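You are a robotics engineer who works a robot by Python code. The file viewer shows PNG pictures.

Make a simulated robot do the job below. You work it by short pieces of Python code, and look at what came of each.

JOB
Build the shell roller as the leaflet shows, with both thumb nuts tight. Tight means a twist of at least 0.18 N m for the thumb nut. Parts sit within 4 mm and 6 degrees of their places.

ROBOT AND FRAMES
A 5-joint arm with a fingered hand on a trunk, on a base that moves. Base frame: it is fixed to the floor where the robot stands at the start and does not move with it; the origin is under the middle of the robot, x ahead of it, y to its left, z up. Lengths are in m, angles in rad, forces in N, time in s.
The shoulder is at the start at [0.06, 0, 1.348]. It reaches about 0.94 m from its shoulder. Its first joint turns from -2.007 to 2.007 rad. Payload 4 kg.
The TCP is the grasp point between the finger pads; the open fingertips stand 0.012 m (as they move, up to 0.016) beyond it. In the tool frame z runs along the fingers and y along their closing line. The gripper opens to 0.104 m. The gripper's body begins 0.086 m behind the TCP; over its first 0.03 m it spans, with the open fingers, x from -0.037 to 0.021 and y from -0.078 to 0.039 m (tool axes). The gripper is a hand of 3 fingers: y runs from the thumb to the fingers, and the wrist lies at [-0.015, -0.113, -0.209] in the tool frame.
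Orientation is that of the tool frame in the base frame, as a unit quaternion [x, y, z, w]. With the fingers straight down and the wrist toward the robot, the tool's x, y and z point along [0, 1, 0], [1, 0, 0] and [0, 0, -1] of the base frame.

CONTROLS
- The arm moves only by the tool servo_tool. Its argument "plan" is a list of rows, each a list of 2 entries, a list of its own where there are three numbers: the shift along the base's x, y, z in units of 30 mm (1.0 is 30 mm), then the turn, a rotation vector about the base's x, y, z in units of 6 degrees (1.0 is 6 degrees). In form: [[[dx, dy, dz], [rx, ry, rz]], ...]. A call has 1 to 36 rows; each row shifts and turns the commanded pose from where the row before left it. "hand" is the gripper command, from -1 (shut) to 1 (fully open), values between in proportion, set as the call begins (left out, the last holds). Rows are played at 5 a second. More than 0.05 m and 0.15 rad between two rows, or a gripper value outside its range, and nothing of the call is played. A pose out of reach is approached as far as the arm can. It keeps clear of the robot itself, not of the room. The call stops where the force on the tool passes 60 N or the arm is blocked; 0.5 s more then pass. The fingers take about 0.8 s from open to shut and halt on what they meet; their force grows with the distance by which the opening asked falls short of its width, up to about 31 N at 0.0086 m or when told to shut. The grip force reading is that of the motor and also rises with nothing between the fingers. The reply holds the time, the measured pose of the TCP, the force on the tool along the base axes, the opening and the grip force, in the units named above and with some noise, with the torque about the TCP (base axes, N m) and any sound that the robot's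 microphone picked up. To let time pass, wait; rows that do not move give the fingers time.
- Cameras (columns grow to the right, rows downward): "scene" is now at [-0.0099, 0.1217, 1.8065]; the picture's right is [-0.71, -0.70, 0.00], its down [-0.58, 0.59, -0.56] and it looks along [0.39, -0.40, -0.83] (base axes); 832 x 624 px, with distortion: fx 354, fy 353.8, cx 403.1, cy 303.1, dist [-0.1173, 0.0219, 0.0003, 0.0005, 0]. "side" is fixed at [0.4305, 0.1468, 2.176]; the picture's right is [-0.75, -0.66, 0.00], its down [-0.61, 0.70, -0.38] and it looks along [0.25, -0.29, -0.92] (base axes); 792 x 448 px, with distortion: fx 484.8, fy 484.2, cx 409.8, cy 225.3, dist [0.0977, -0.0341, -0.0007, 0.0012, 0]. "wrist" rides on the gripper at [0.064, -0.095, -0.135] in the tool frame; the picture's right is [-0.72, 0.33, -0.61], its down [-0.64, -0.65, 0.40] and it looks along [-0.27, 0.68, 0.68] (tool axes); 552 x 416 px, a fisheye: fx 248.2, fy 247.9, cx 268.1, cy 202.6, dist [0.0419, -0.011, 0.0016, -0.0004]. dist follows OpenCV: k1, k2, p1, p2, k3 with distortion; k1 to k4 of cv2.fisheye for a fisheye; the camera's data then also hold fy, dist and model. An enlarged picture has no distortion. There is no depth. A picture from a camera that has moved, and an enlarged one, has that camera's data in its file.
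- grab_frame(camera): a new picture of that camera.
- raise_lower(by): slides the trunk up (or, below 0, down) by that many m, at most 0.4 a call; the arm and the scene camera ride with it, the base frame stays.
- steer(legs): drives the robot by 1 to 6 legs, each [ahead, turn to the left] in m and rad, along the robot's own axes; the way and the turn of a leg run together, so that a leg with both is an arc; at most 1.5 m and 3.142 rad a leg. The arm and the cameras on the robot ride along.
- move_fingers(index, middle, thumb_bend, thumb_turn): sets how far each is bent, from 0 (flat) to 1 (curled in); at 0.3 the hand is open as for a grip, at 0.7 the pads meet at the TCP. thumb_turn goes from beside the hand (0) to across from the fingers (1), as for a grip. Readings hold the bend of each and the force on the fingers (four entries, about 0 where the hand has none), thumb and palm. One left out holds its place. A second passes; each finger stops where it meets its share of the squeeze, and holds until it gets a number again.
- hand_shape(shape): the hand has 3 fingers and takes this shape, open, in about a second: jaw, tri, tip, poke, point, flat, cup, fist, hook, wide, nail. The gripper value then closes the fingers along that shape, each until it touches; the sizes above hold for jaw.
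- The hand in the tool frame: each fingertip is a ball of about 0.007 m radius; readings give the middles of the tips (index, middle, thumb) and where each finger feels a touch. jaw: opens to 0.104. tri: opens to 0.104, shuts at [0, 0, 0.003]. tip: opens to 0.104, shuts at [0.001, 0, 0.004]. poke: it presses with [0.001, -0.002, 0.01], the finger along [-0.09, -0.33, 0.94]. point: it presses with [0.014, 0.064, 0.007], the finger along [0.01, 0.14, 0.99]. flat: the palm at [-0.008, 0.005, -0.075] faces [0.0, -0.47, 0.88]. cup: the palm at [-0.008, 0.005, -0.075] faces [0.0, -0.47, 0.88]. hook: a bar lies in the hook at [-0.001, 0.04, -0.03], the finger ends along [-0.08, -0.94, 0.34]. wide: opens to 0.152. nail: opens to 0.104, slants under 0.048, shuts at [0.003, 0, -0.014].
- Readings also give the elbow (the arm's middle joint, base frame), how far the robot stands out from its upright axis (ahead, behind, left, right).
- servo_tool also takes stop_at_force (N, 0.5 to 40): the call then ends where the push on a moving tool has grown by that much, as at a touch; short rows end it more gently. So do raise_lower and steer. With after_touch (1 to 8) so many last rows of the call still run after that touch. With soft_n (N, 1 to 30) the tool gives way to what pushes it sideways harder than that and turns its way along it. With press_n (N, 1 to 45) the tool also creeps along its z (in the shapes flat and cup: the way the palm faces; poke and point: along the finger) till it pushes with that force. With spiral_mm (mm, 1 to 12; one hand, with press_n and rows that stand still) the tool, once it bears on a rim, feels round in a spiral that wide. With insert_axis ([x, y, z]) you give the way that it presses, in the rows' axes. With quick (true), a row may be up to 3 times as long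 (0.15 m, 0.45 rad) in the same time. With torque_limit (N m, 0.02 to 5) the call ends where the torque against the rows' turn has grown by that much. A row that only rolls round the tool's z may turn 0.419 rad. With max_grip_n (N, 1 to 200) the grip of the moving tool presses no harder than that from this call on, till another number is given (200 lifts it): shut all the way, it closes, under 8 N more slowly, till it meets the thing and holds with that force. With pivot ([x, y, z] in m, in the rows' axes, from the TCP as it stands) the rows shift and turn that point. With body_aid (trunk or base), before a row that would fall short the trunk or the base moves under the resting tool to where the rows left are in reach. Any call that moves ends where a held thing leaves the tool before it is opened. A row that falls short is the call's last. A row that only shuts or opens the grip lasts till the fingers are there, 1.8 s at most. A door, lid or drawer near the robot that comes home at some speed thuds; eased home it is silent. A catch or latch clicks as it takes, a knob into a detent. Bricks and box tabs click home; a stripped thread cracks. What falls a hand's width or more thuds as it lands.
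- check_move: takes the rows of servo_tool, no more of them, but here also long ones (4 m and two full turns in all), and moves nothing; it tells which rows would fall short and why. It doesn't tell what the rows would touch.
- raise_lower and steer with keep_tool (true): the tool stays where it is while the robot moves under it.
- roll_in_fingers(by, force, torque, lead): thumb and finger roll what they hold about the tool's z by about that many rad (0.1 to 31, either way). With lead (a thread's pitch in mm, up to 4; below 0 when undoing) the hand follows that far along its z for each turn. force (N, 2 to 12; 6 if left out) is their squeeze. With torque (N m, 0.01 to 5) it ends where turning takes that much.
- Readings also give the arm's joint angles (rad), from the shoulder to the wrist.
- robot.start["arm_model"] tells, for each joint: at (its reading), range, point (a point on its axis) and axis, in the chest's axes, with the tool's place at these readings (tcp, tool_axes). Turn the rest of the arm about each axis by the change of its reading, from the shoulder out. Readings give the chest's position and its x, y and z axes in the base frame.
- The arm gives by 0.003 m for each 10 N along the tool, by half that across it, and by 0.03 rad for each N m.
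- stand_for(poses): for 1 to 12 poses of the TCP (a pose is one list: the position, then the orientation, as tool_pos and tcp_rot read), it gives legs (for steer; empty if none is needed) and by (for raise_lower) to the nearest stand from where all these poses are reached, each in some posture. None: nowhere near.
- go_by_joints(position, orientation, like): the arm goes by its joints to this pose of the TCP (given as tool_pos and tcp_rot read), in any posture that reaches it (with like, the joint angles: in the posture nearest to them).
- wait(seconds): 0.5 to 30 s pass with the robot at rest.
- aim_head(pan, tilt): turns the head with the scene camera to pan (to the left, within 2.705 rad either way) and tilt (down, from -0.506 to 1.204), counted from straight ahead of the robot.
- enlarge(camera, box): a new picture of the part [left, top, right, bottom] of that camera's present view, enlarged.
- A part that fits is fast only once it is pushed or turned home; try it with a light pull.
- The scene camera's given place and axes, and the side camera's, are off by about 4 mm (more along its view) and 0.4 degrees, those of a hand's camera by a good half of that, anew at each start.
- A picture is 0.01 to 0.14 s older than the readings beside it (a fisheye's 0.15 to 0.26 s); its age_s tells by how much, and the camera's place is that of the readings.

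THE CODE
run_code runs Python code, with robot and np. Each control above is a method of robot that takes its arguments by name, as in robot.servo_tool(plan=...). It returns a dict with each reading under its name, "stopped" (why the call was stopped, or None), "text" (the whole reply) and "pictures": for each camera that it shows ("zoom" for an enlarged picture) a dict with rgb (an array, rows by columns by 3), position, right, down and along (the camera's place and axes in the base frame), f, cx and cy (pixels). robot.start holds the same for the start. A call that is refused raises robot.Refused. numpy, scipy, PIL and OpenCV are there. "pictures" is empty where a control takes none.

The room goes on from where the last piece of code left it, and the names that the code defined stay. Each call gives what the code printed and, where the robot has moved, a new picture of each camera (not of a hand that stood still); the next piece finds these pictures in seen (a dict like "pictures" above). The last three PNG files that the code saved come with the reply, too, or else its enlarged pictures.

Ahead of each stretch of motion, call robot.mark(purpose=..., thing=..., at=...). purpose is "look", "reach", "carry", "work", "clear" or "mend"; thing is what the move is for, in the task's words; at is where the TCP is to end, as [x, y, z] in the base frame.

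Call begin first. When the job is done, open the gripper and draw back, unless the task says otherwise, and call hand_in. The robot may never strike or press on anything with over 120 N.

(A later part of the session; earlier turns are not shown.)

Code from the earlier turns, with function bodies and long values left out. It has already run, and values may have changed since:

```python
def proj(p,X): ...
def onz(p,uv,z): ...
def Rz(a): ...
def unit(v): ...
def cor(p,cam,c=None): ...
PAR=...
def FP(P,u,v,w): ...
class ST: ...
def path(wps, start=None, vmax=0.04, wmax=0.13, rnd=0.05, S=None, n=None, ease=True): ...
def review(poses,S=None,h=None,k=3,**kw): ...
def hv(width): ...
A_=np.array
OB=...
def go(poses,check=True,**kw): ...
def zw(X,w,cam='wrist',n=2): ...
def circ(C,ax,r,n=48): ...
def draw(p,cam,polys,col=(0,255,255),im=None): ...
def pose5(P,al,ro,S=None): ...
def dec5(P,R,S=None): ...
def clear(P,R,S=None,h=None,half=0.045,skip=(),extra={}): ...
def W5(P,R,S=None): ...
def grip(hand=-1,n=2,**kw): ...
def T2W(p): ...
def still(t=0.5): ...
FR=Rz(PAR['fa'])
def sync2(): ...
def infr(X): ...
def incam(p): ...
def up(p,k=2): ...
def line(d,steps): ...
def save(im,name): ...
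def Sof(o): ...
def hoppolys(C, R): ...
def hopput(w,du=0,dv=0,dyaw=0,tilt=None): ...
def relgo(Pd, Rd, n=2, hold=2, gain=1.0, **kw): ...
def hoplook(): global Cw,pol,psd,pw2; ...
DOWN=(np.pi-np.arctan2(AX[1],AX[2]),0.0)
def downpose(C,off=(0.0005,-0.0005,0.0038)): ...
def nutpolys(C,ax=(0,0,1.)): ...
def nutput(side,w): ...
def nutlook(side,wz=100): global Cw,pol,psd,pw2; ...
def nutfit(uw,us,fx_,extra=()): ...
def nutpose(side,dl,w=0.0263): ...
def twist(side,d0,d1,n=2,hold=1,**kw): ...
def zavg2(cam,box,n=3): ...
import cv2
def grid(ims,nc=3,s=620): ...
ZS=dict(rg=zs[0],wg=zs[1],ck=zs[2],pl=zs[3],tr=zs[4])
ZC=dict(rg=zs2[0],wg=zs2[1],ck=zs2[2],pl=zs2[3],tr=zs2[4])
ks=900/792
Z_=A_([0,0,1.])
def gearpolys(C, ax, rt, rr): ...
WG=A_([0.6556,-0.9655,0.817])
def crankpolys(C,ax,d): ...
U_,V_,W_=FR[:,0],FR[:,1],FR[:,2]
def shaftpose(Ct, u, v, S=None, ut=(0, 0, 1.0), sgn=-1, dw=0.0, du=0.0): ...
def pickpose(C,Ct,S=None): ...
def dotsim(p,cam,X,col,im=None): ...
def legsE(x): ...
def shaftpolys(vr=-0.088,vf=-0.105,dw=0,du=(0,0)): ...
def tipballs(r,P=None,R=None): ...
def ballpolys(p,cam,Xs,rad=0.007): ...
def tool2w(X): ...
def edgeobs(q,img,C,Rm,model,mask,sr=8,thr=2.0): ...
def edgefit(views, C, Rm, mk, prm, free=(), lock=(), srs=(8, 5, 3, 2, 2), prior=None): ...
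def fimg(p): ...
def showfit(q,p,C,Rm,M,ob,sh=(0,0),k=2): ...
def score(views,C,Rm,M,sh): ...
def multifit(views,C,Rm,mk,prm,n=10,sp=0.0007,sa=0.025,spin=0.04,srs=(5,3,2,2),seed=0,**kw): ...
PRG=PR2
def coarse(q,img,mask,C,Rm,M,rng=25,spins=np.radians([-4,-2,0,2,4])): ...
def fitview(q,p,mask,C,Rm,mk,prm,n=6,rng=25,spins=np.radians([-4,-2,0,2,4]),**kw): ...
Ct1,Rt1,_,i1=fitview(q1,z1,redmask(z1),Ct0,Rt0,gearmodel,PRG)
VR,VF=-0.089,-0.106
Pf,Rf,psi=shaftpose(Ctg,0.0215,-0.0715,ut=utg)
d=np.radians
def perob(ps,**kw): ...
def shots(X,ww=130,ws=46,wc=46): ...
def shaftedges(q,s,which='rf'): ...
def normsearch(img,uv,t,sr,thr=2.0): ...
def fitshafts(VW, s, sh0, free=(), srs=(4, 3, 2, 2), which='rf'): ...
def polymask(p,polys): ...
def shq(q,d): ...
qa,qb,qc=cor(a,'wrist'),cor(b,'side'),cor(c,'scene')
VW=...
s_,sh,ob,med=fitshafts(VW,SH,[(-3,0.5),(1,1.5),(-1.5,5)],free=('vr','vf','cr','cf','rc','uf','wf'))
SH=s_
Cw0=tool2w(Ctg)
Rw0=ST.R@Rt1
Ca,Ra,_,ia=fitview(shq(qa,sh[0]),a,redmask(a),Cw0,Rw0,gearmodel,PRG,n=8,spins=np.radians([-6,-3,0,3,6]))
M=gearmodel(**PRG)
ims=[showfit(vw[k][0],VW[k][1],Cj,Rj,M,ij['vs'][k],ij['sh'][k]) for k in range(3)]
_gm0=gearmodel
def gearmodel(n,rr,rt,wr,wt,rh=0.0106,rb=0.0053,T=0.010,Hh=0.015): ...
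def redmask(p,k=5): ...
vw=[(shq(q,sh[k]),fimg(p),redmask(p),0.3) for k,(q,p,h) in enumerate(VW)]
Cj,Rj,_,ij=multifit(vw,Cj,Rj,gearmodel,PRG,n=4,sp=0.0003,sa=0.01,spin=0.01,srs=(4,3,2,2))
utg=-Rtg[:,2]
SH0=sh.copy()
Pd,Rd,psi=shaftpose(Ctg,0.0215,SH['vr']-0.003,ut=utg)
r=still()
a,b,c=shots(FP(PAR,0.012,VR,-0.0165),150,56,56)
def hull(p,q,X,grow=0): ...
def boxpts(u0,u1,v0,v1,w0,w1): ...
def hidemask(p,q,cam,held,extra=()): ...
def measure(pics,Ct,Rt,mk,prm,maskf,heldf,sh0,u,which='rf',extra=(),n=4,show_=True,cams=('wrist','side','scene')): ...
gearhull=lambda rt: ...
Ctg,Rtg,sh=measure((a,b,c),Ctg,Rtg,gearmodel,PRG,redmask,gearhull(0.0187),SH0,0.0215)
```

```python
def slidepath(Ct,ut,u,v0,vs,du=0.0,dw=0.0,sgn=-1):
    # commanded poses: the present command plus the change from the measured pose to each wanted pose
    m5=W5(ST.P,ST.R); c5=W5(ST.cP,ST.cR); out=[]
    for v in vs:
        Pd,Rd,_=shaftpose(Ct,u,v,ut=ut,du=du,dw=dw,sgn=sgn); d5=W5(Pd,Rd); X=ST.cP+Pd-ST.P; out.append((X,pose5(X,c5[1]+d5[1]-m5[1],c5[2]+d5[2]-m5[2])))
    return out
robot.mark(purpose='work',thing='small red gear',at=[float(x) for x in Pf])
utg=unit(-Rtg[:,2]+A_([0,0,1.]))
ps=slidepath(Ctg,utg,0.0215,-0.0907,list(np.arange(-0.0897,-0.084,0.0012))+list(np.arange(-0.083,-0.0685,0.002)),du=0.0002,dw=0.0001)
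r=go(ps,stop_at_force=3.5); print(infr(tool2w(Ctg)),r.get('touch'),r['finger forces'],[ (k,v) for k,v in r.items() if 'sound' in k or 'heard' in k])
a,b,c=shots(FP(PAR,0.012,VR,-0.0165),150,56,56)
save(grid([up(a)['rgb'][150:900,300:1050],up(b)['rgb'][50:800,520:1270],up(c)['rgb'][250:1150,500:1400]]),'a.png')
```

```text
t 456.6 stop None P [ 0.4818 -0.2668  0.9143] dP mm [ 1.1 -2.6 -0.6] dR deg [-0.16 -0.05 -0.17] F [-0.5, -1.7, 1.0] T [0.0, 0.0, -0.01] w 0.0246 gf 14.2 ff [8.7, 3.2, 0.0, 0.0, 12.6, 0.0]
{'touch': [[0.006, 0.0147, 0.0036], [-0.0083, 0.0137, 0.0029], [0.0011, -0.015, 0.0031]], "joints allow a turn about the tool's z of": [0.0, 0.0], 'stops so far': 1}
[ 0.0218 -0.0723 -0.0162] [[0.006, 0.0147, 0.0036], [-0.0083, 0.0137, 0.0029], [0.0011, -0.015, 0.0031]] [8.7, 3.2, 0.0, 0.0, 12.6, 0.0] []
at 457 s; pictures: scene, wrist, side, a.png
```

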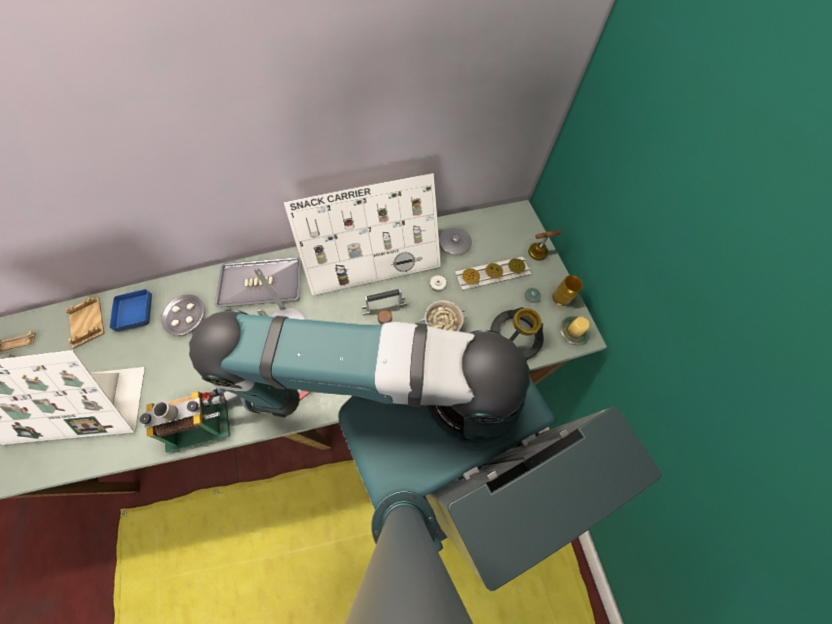

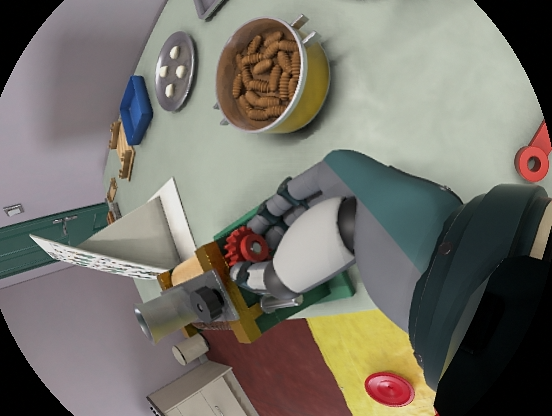

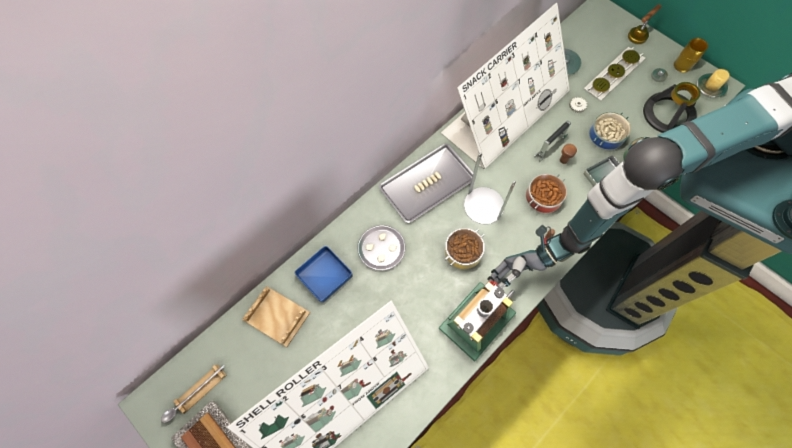

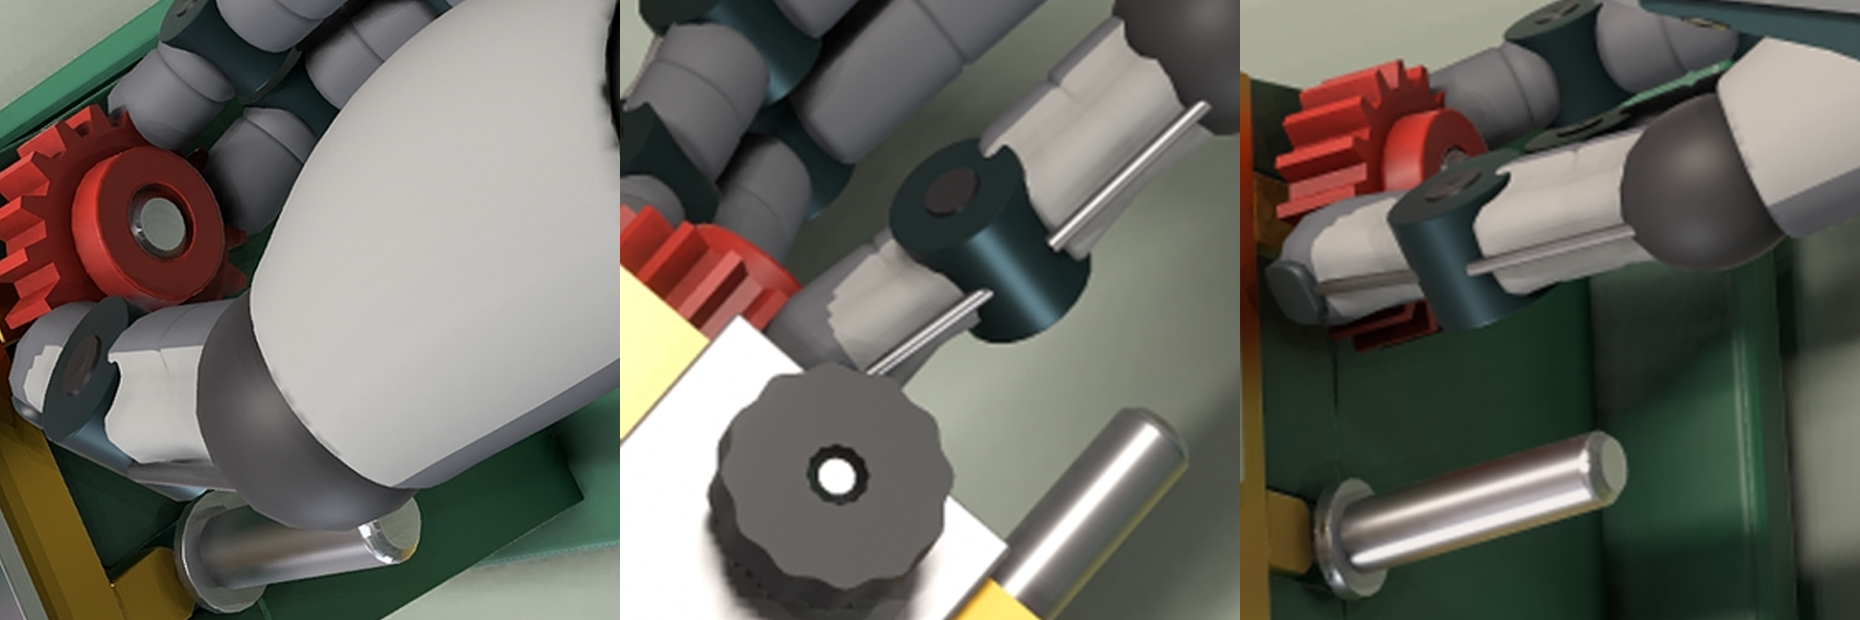

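```python
r=go(line(None,[V_*0.0008]*5),stop_at_force=3.5); print(infr(tool2w(Ctg)),r.get('touch'),r['finger forces'],[ (k,v) for k,v in r.items() if 'sound' in k or 'heard' in k])
r=still(); print(r['wrist_force'],r.get('mean force'),infr(tool2w(Ctg)))
a,b,c=shots(FP(PAR,0.012,VR+0.006,-0.0165),130,56,56)
save(grid([up(a)['rgb'][150:900,200:950],up(b)['rgb'][50:800,420:1170],up(c)['rgb'][250:1150,400:1300]]),'b.png')
Ctg,Rtg,sh=measure((a,b,c),Ctg,Rtg,gearmodel,PRG,redmask,gearhull(0.0187),SH0,0.0215,which='f'); print(Ctg,np.degrees(-Rtg[:,2]))
```

```text
t 457.5 stop stopped in row 2: the force on the tool changed by as much as was asked; the commanded pose now lies on the row's line, as far along as the tool got P [ 0.4811 -0.2668  0.9139] dP mm [ 0.3 -6.6 -1. ] dR deg [-0.29 -0.07 -0.18] F [0.0, -1.8, 1.7] T [-0.01, -0.01, -0.02] w 0.0247 gf 14.3 ff [8.9, 3.3, 0.1, 0.1, 13.0, 0.0]
{'touch': [[0.0061, 0.0148, 0.0037], [-0.0083, 0.0129, 0.0027], [0.0015, -0.0149, 0.0029]], "joints allow a turn about the tool's z of": [0.0, 0.0], 'heard': 'snap', 'stops so far': 1, 'stopped in row 2': "the force on the tool changed by as much as was asked; the commanded pose now lies on the row's line, as far along as the tool got"}
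[ 0.0211 -0.0723 -0.0166] [[0.0061, 0.0148, 0.0037], [-0.0083, 0.0129, 0.0027], [0.0015, -0.0149, 0.0029]] [8.9, 3.3, 0.1, 0.1, 13.0, 0.0] [('heard', 'snap')]
[-0.6, -1.3, 1.3] [0.0, -1.64, 1.68] [ 0.0211 -0.0723 -0.0166]
scores [154, 151, 151]
scores [302, 302, 289, 258]
shifts [[-3.7, -1.3], [3.6, -1.4], [1.7, 2.3]] med 0.02 [7, 33, 73] | wrist only [ 0.0216 -0.0717 -0.0167]
offset du,dw mm [-0.03  0.03] v -0.0719 tilt u,w deg [0.09 0.36] [218, 59, 153] 0.24 [[0.0, -0.5], [0.3, -0.5], [-3.5, 0.9]]
[0.0007 0.001  0.0124] [-0.2002 -0.4664 57.2935]
at 458 s; pictures: scene, wrist, side, b.png, a.png
```

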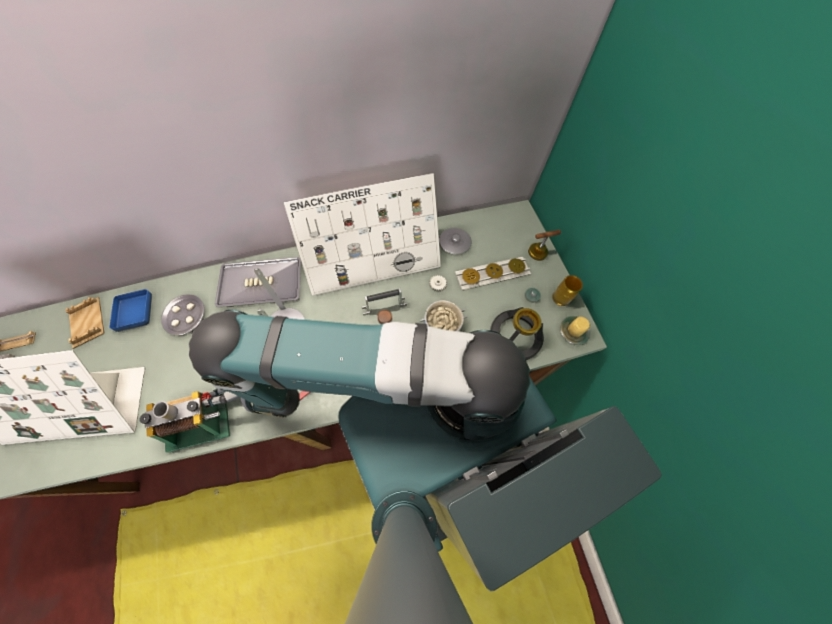

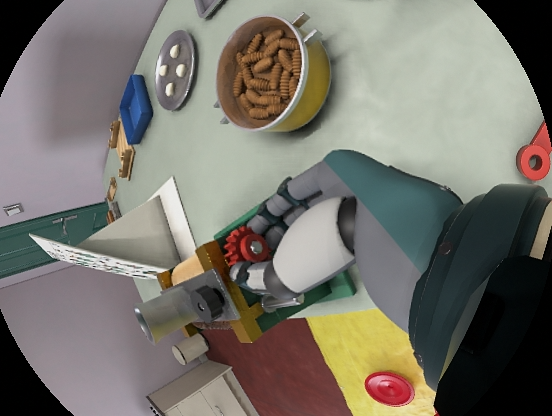

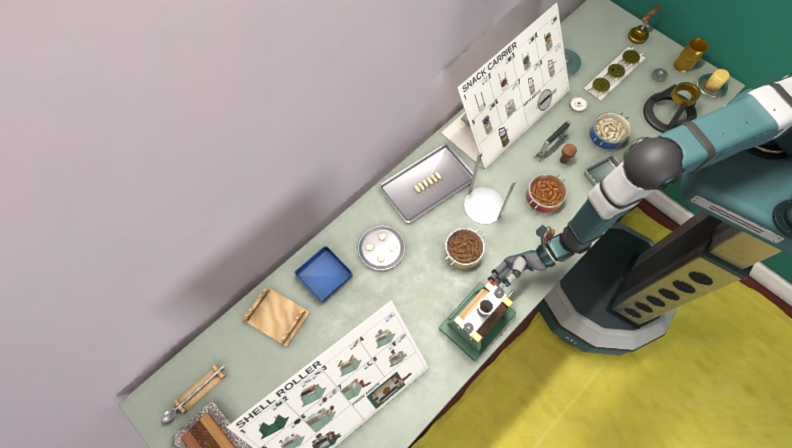

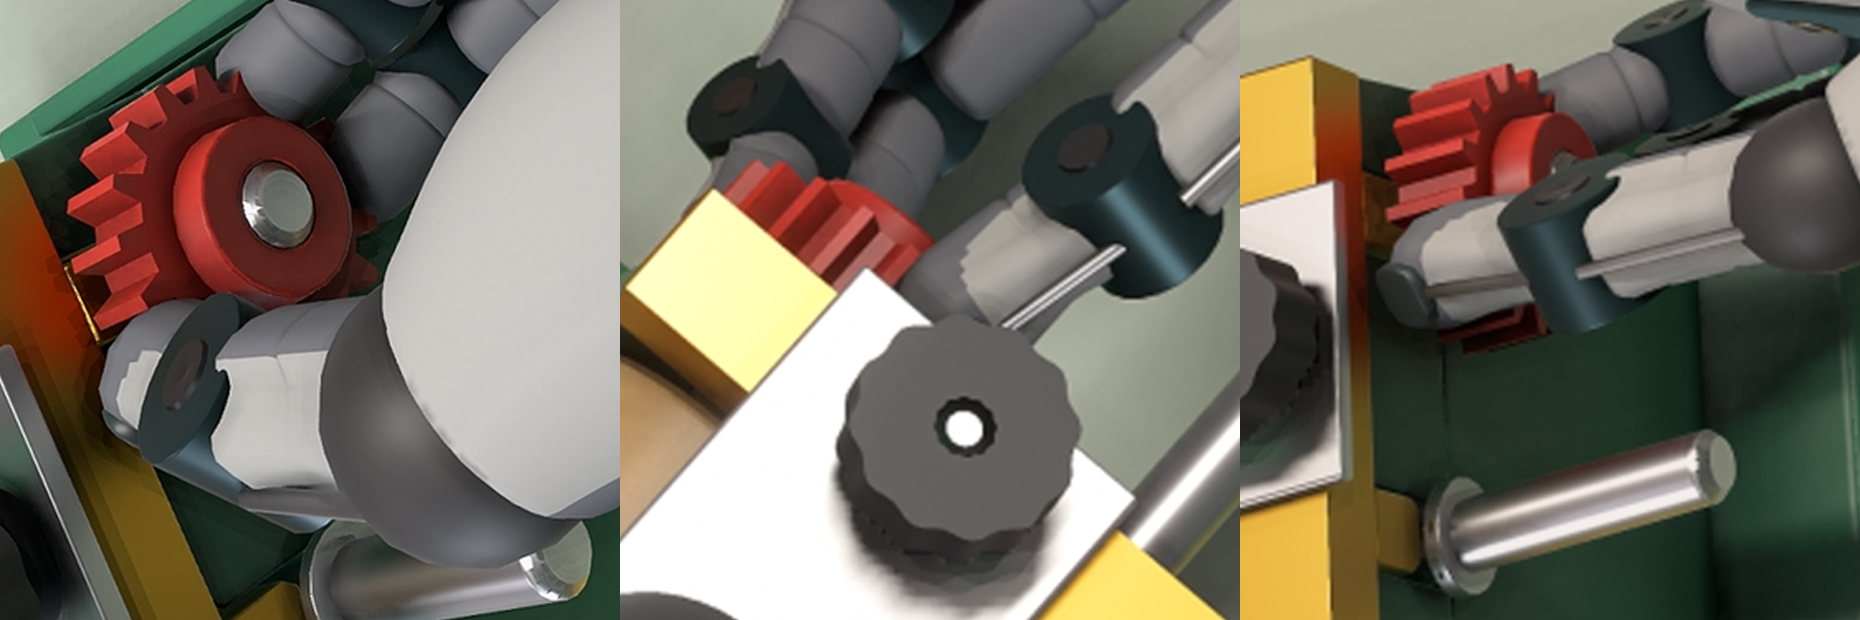

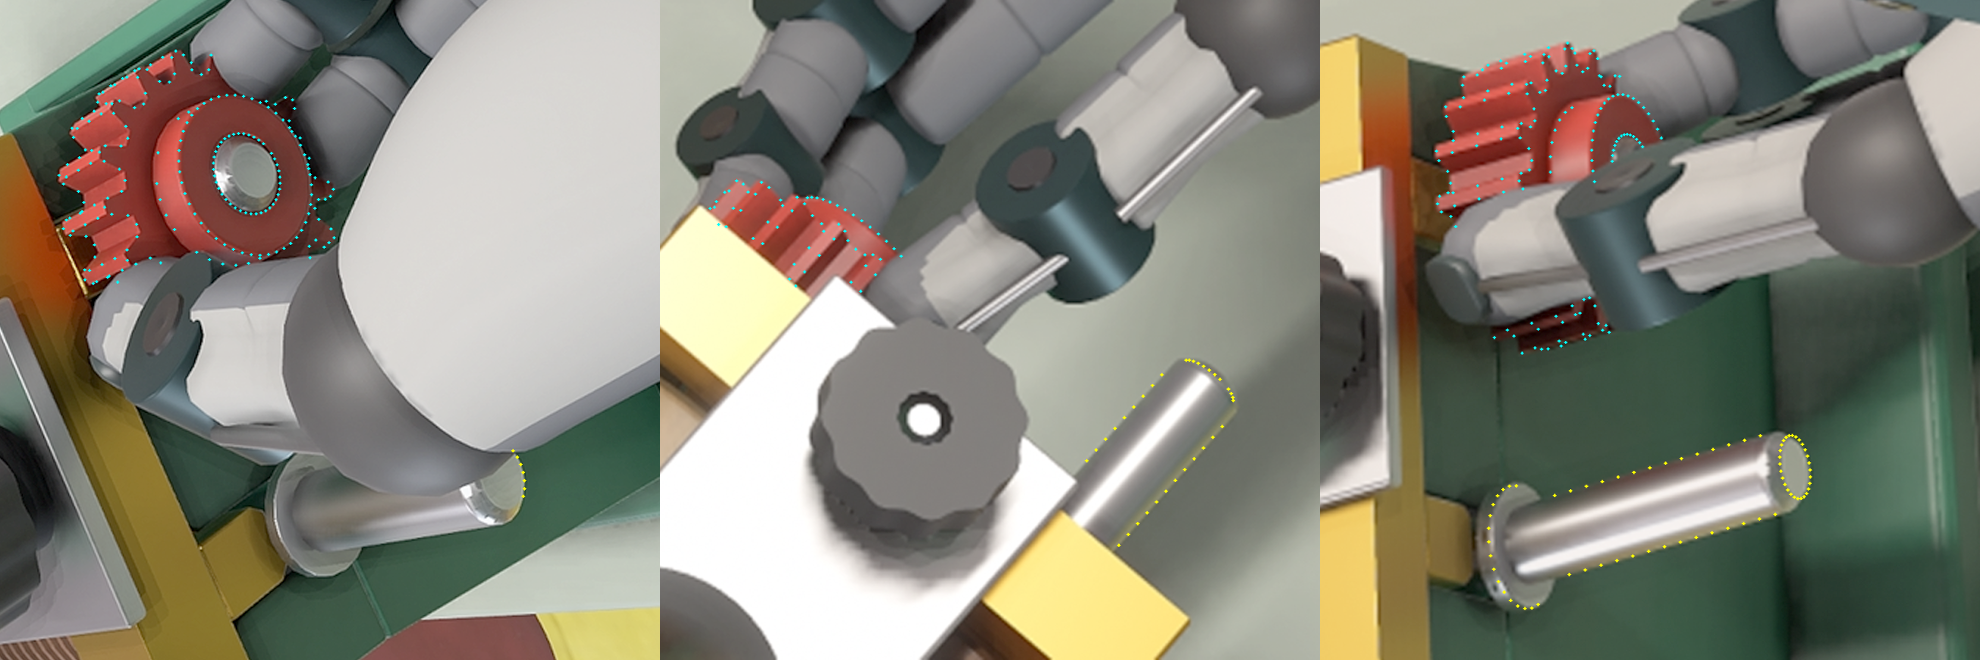

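```python
RGF=(tool2w(Ctg),ST.R@Rtg); print(infr(RGF[0]))
OB['rgear']=np.vstack([circ(FP(PAR,0.0215,v,-0.0165),V_,r_,16) for v,r_ in[(-0.072,0.0187),(-0.082,0.0187),(-0.087,0.0105)]])
sync2()
Cg=A_([-0.0008,0.0,0.0147]); Pg,Rg=pickpose(WG,Cg); print(Pg,np.degrees(dec5(Pg,Rg)),clear(Pg,Rg,half=0.039,skip=('wg','table'))[:4])
w0=W5(ST.cP,ST.cR)
back=[(ST.cP-V_*0.025,w0[1],w0[2]),(ST.cP-V_*0.07+[0.003,0,0.01],w0[1],w0[2])]
wps=back+[(A_([0.505,-0.47,0.965]),d(130),d(95)),(A_([0.575,-0.64,0.985]),d(140),d(35)),(A_([0.625,-0.87,0.98]),DOWN[0],0.0),(Pg+[-0.006,0.002,0.09],DOWN[0],0.0),(Pg+[0,0,0.02],DOWN[0],0.0)]
ps=path(wps); review(ps,half=0.039,k=1,skip=('wg','rgear')); perob(ps[3:],half=0.039,skip=('wg',)); print([np.round(infr(p[0]),3) for p in ps[:6]])
```

```text
[ 0.0215 -0.0719 -0.0165]
[ 0.656  -0.9647  0.8317] [-21.8005 142.9995   0.      -0.    ] [(0.004, 'snack', 'f1'), (0.015, 'pots', 'thumbb'), (0.059, 'handle', 'cam'), (0.093, 'plunger', 'cam')]
27 rows; clear [(0.009, 'nuts', 'thumb', 0)]
 q min [-1.01  0.84  1.75 -1.24  0.    0.29] max [ 0.5   1.43  2.51 -0.74  2.47  0.5 ]
[(0.014, 'snack', 'f1', 23), (0.022, 'table', 'f1t', 23), (0.023, 'pots', 'thumbb', 23), (0.037, 'rods', 'f1', 4), (0.06, 'crankh', 'palm', 0), (0.065, 'handle', 'f2t', 13), (0.08, 'shafts', 'thumb', 0), (0.086, 'plunger', 'thumb', 15), (0.091, 'rgear', 'f2t', 0), (0.095, 'nuts', 'thumb', 0)]
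[array([ 0.02 , -0.095, -0.015]), array([ 0.021, -0.123, -0.012]), array([ 0.025, -0.159, -0.003]), array([ 0.03 , -0.185,  0.005]), array([ 0.035, -0.207,  0.011]), array([ 0.039, -0.23 ,  0.018])]
at 458 s; pictures: scene, wrist, side
```

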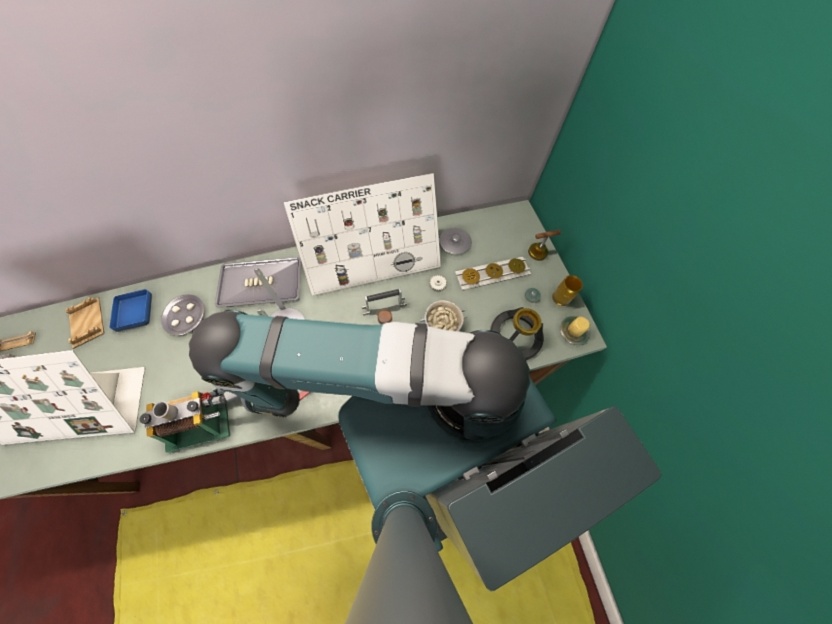

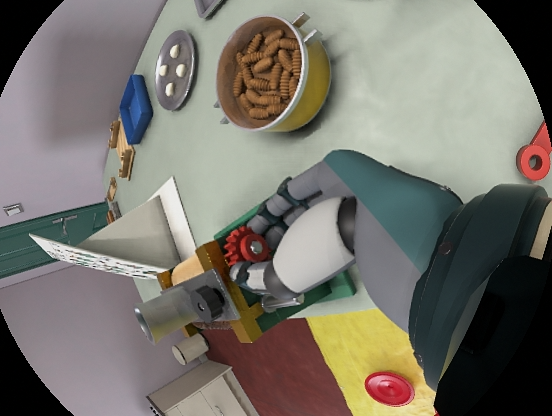

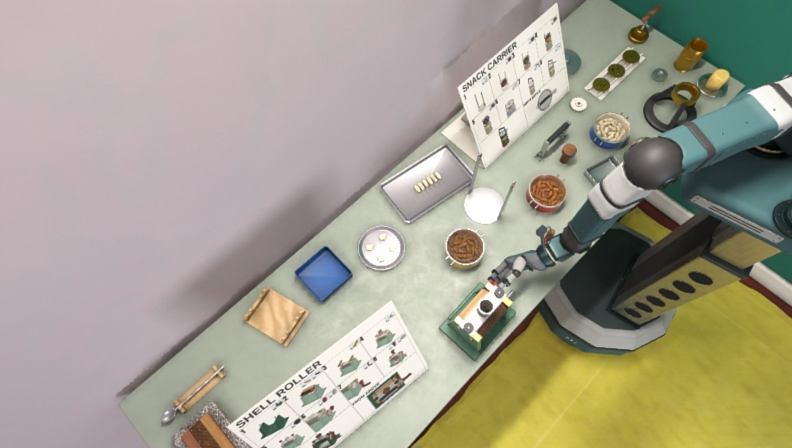

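```python
robot.mark(purpose='clear',thing='small red gear',at=[float(x) for x in back[1][0]])
r=grip(hv(0.036),1)
ps=path(back); r=go(ps)
zR=zw(FP(PAR,0.012,VR+0.006,-0.0165),56,'scene',3)
robot.mark(purpose='reach',thing='big white gear',at=[float(x) for x in Pg])
wps=[(A_([0.505,-0.47,0.96]),d(130),d(95)),(A_([0.585,-0.64,0.965]),d(140),d(35)),(A_([0.635,-0.87,0.962]),DOWN[0],0.0),(Pg+[-0.005,0.002,0.08],DOWN[0],0.0),(Pg+[0,0,0.019],DOWN[0],0.0)]
ps=path(wps); review(ps,half=0.039,k=1,skip=('wg','rgear')); perob(ps,half=0.039,skip=('wg',))
mins=min(clear(P_,R_,half=0.039,skip=('wg','snack','table'))[0][0] for P_,R_ in ps)
assert mins>0.018
r=go(ps+[ps[-1]],hand=hv(0.064)); r=still(); print(r['fingertips'],ST.P-Pg)
a,b,c=shots(WG+[0,0,0.015],150,60,60)
gp=gearpolys(WG,Z_,0.0278,0.0243)
save(draw(up(a),'wrist',gp+ballpolys(a,'wrist',tipballs(r))),'a.png'); save(draw(up(b),'side',gp+ballpolys(b,'side',tipballs(r))),'b.png'); save(up(zR)['rgb'],'c.png')
```

```text
t 459.3 stop None P [ 0.4808 -0.2647  0.9145] dP mm [ 0.1 -0.4 -0.1] dR deg [0. 0. 0.] F [-0.3, -0.1, -0.6] T [0.01, 0.0, -0.02] w 0.0351 gf 0.1 ff [0.1, 0.1, 0.1, 0.0, 0.0, 0.0]
{'mean force': [0.13, -0.41, 0.65], "joints allow a turn about the tool's z of": [0.0, 0.0], 'stops so far': 1}
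tips [[0.0059, 0.0252, 0.0038], [-0.0096, 0.0245, 0.0037], [0.0003, -0.0259, 0.0032]] bend [0.56, 0.57, 0.56, 1.0]
t 460.7 stop None P [ 0.4798 -0.3346  0.9259] dP mm [-1.4 -0.4  1.3] dR deg [-0.01 -0.1  -0.15] F [-0.7, 0.0, 0.2] T [0.03, 0.03, 0.03] w 0.0358 gf 0.0 ff [0.1, 0.0, 0.0, 0.0, 0.0, 0.0]
{"joints allow a turn about the tool's z of": [0.0, 0.0], 'stops so far': 1}
25 rows; clear [(0.014, 'snack', 'f1', 24)]
 q min [-0.96  0.91  1.95 -1.24 -0.    0.31] max [ 0.5   1.39  2.45 -0.75  2.42  0.45]
[(0.014, 'snack', 'f1', 24), (0.021, 'table', 'f1t', 24), (0.022, 'pots', 'thumbb', 24), (0.037, 'rods', 'f1', 5), (0.046, 'handle', 'f2t', 15), (0.058, 'crankh', 'palm', 2), (0.058, 'shafts', 'thumb', 0), (0.063, 'rgear', 'f2t', 0), (0.069, 'plunger', 'thumb', 15), (0.072, 'nuts', 'thumb', 0)]
t 466.8 stop None P [ 0.6554 -0.9687  0.8502] dP mm [-0.6 -4.  -0.5] dR deg [-0.06  0.47 -0.03] F [0.1, -0.4, -0.5] T [0.03, 0.01, 0.0] w 0.0637 gf 0.0 ff [0.1, 0.0, 0.1, 0.0, 0.0, 0.0]
{"joints allow a turn about the tool's z of": [0.0, 0.0], 'stops so far': 1}
[[0.0055, 0.0393, 0.0043], [-0.0114, 0.0388, 0.004], [-0.0006, -0.0398, 0.0028]] [-0.0005 -0.004   0.0186]
at 467 s; pictures: scene, wrist, side, a.png, b.png, c.png
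```

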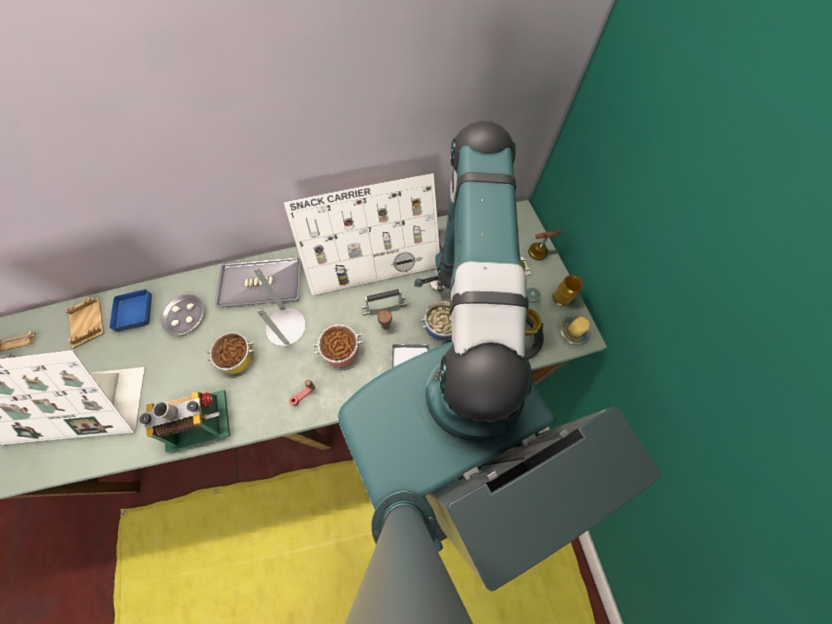

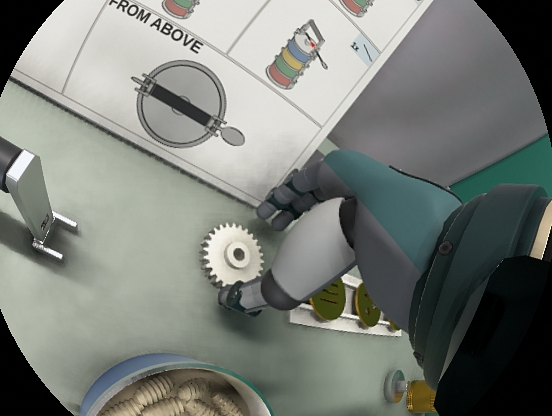

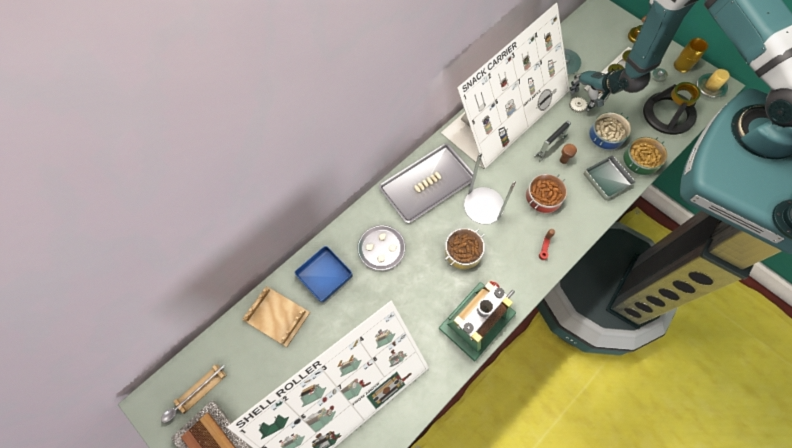

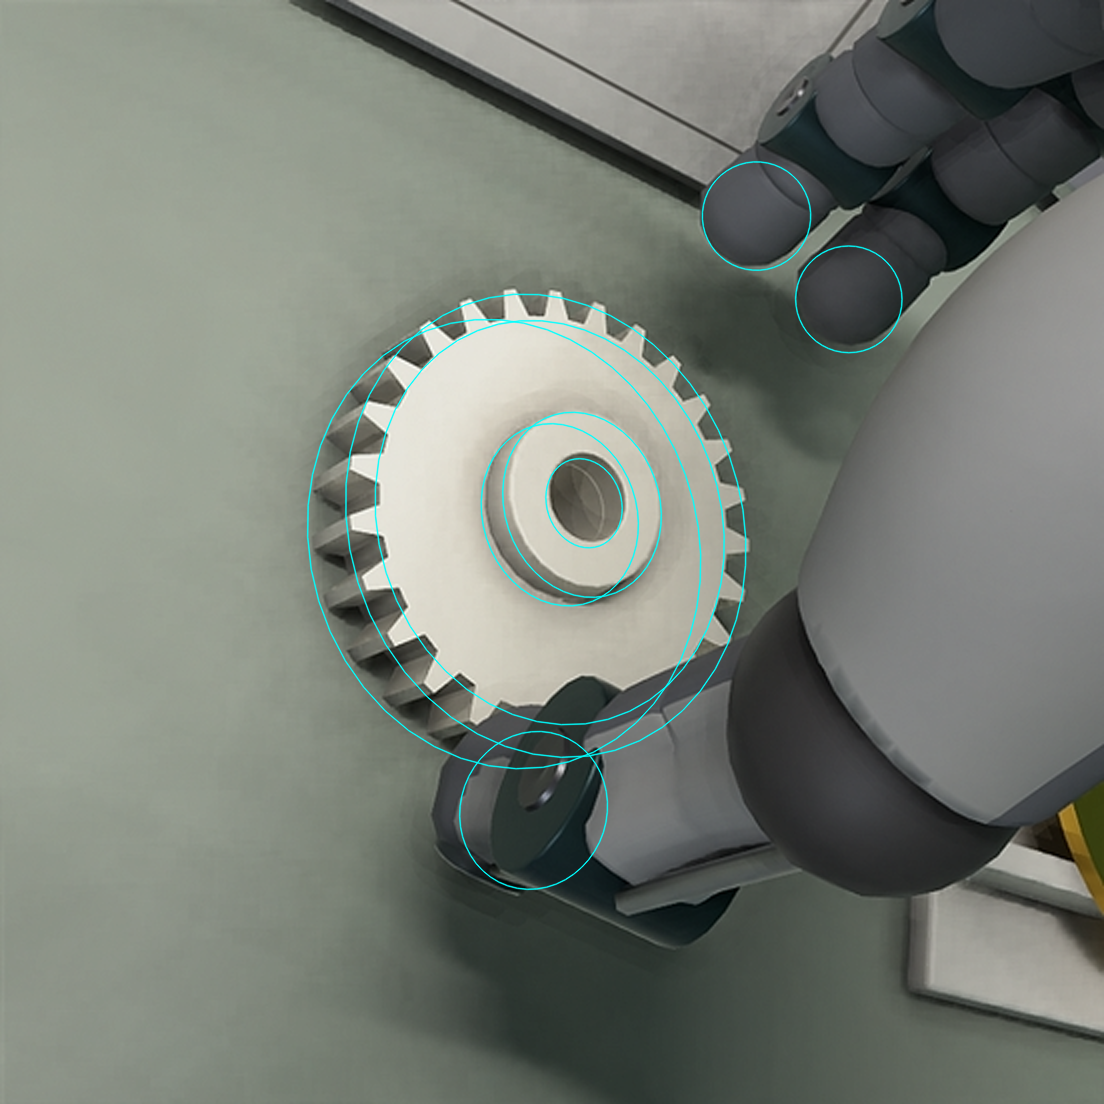

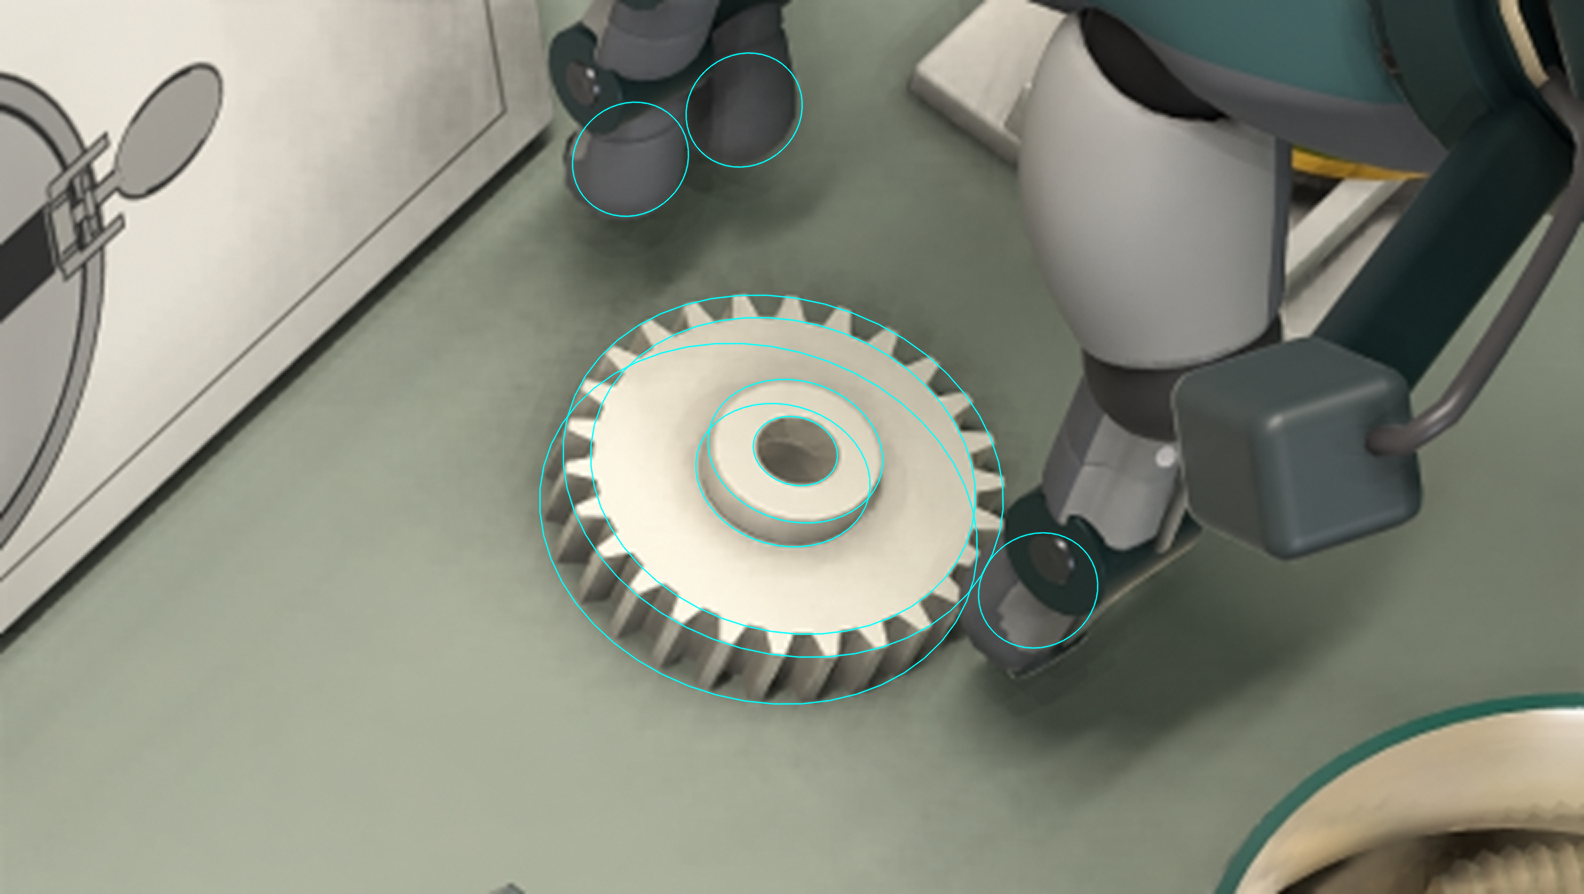

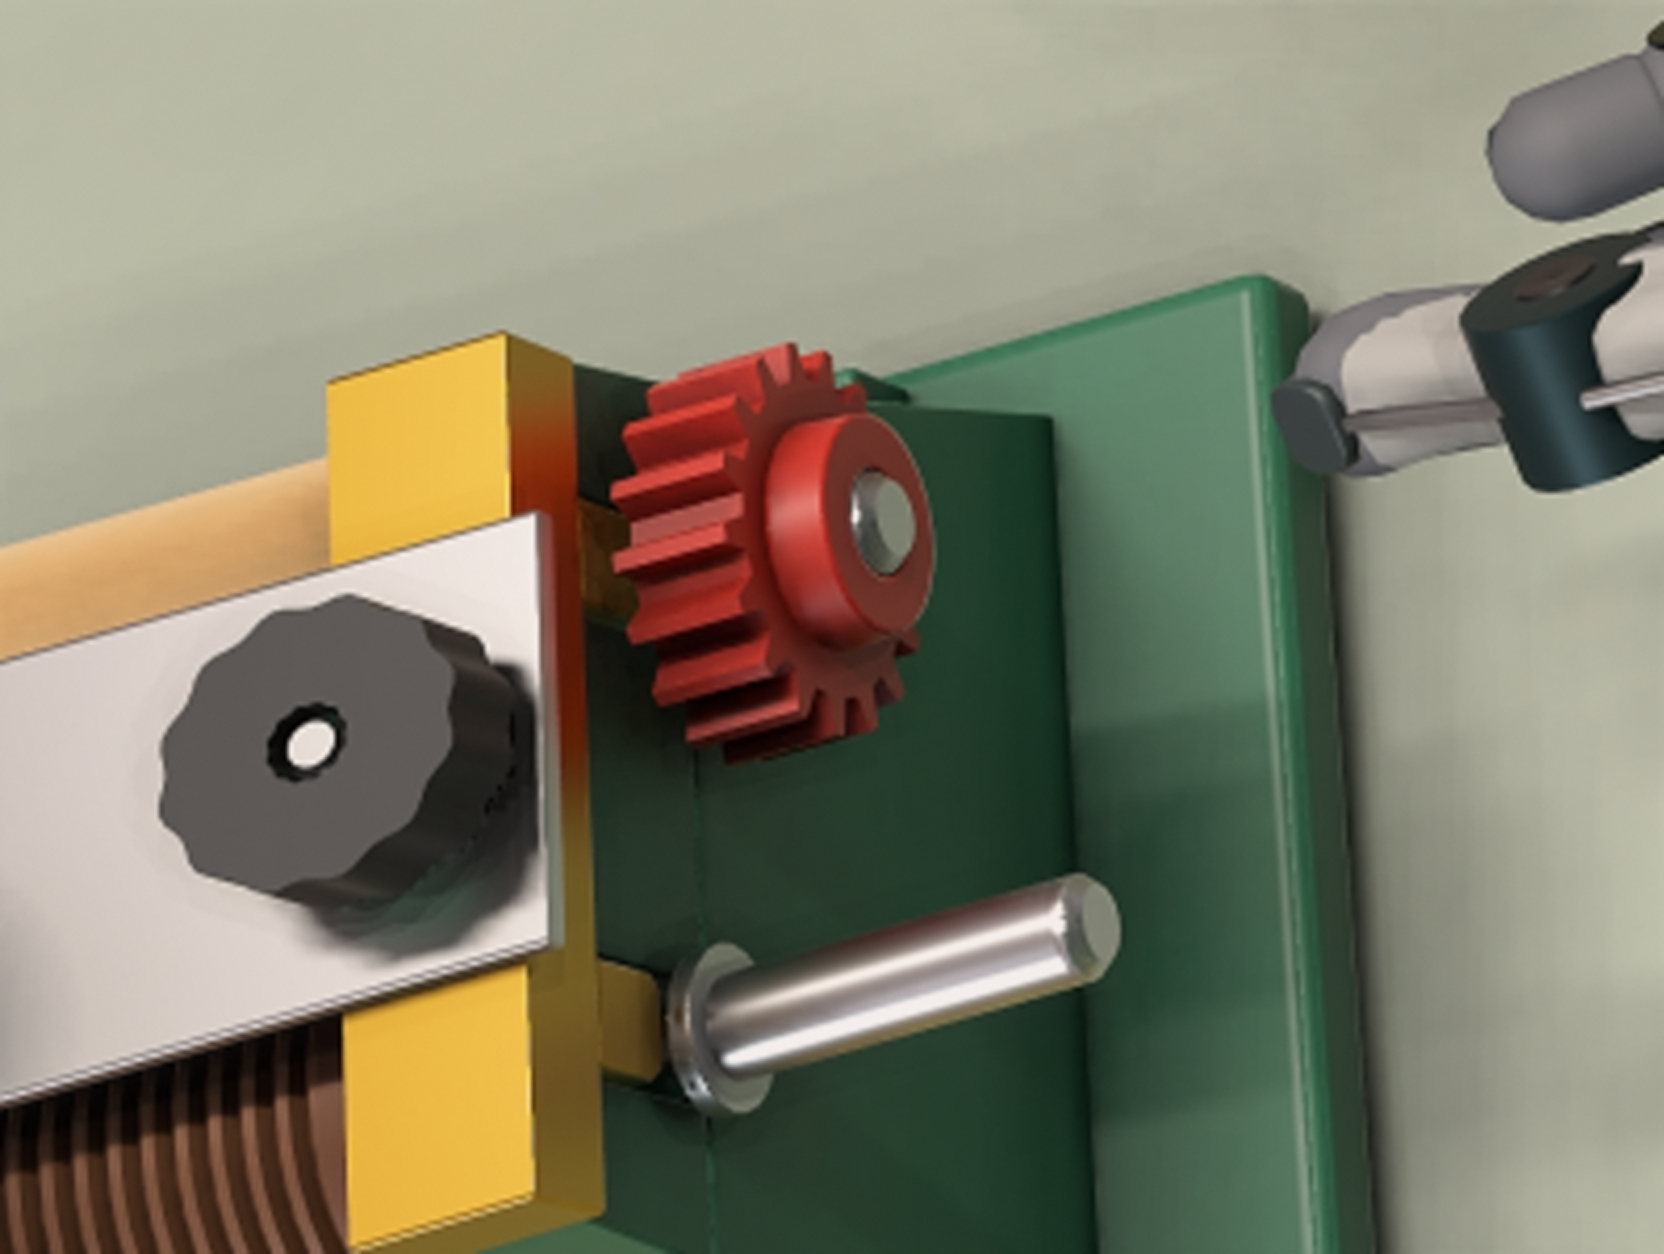

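```python
def whitemask(p,k=6):
    a=p['rgb'].astype(int); m=((a[...,0]>=a[...,1]+1)&(a[...,0]>=a[...,2]+6)&(a[...,0]<1.22*a[...,1])&(a[...,1]<1.35*a[...,2])).astype(np.uint8); m=cv2.morphologyEx(m,cv2.MORPH_OPEN,np.ones((2,2),np.uint8)); return cv2.dilate(m,np.ones((k,k),np.uint8))
PWG=dict(n=26,rr=0.0241,rt=0.0277,wr=0.0017,wt=0.00085,rh=0.01046,rb=0.00525,T=0.010,Hh=0.015)
qs=cor(ZS['wg'],'side'); X=onz(qs,A_((1366-900,132))/ks,0.827); ph=np.arctan2(X[1]-WG[1],X[0]-WG[0])
views=[(qs,fimg(ZS['wg']),whitemask(ZS['wg']),3),(cor(ZC['wg'],'scene'),fimg(ZC['wg']),whitemask(ZC['wg']),3),(cor(a,'wrist'),fimg(a),whitemask(a),5)]
Cw_,Rw_,PWG,info=edgefit(views,WG,Rz(ph),gearmodel,PWG,free=('rr','rt','wr','wt'),lock=(2,3,4),srs=(5,4,3,2,2)); print(Cw_,{k:round(float(v),5) for k,v in PWG.items()},info['n'],info['med'],info['sh'])
Pg,Rg=pickpose(WG,A_([-0.0012,0.0003,0.0147]))
m5=W5(ST.P,ST.R); c5=W5(ST.cP,ST.cR); ps=[]
for dz in [0.014,0.009,0.005,0.003,0.0018,0.0008,-0.0002]:
    X=ST.cP+Pg+[0,0,dz]-ST.P; ps.append((X,pose5(X,c5[1]+DOWN[0]-m5[1],c5[2]-m5[2])))
r=go(ps+[ps[-1]],stop_at_force=3.0); print(ST.P-Pg,r.get('touch'),r['finger forces'])
```

```text
[ 0.6563 -0.9653  0.817 ] {'n': 26.0, 'rr': 0.02416, 'rt': 0.02774, 'wr': 0.00178, 'wt': 0.00081, 'rh': 0.01046, 'rb': 0.00525, 'T': 0.01, 'Hh': 0.015} [404, 403, 283] 0.24 [[5.3, 1.2], [1.5, 3.0], [2.0, 0.4]]
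t 469.3 stop None P [ 0.6568 -0.9613  0.8324] dP mm [ 0.5 -1.   0.5] dR deg [ 0.08  0.33 -0.06] F [0.0, -0.4, 1.5] T [0.01, -0.04, 0.01] w 0.0635 gf 0.1 ff [0.9, 0.2, 0.0, 0.0, 0.1, 0.0]
{'touch': [[0.0085, 0.042, 0.0119], None, None], "joints allow a turn about the tool's z of": [0.0, 0.0], 'stops so far': 1}
[0.001  0.003  0.0007] [[0.0085, 0.042, 0.0119], None, None] [0.9, 0.2, 0.0, 0.0, 0.1, 0.0]
at 469 s; pictures: scene, wrist, side
```

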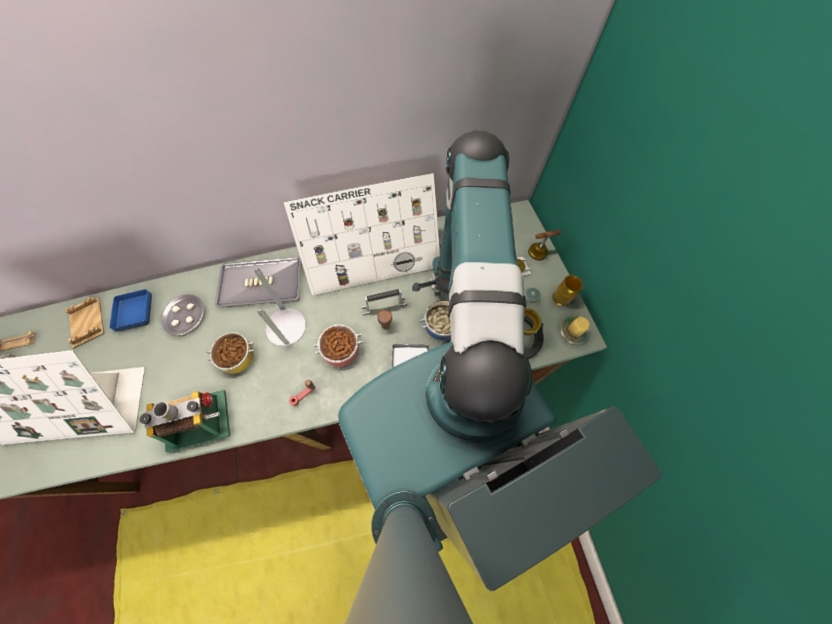

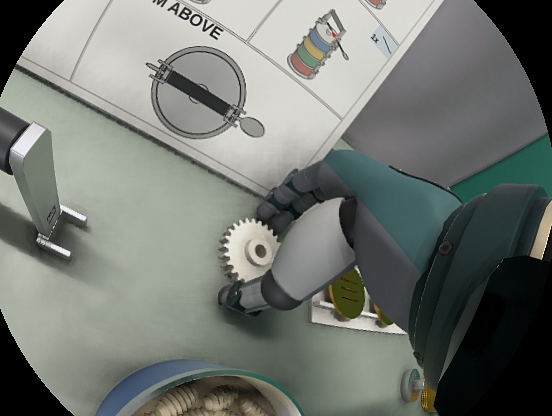

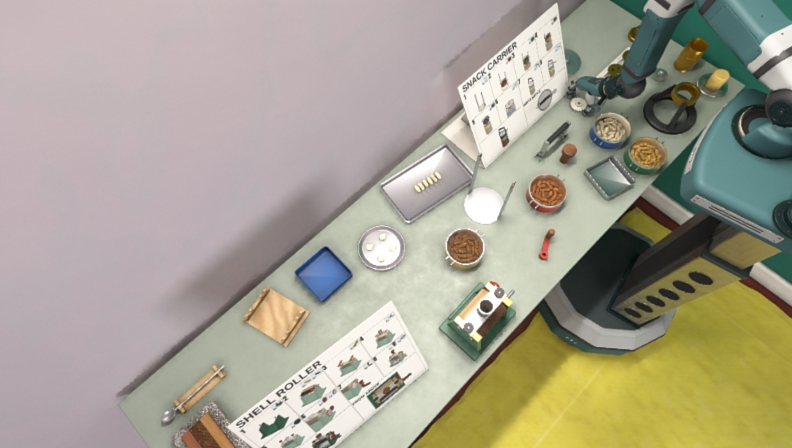

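```python
a=zw(WG+[0,0,0.008],150,'wrist',2); qa=incam(a); P0_,R0w=T2W(a)
Ct,Rt,_,i0=fitview(qa,a,whitemask(a),R0w.T@(Cw_-P0_),R0w.T@Rw_,gearmodel,PWG,n=3,rng=12,spins=[0.0]); print(Ct,np.degrees(Rt[:,2]),i0['n'],i0['med'], 'by readings',ST.R.T@(WG-ST.P))
save(showfit(qa,a,Ct,Rt,gearmodel(**PWG),i0['vs'][0]),'a.png')
```

```text
scores [192, 192, 192]
[-0.0033  0.0016  0.014 ] [  0.1057  -0.2573 -57.2951] [236] 0.04 by readings [-0.0044  0.0005  0.0154]
at 469 s; pictures: a.png
```

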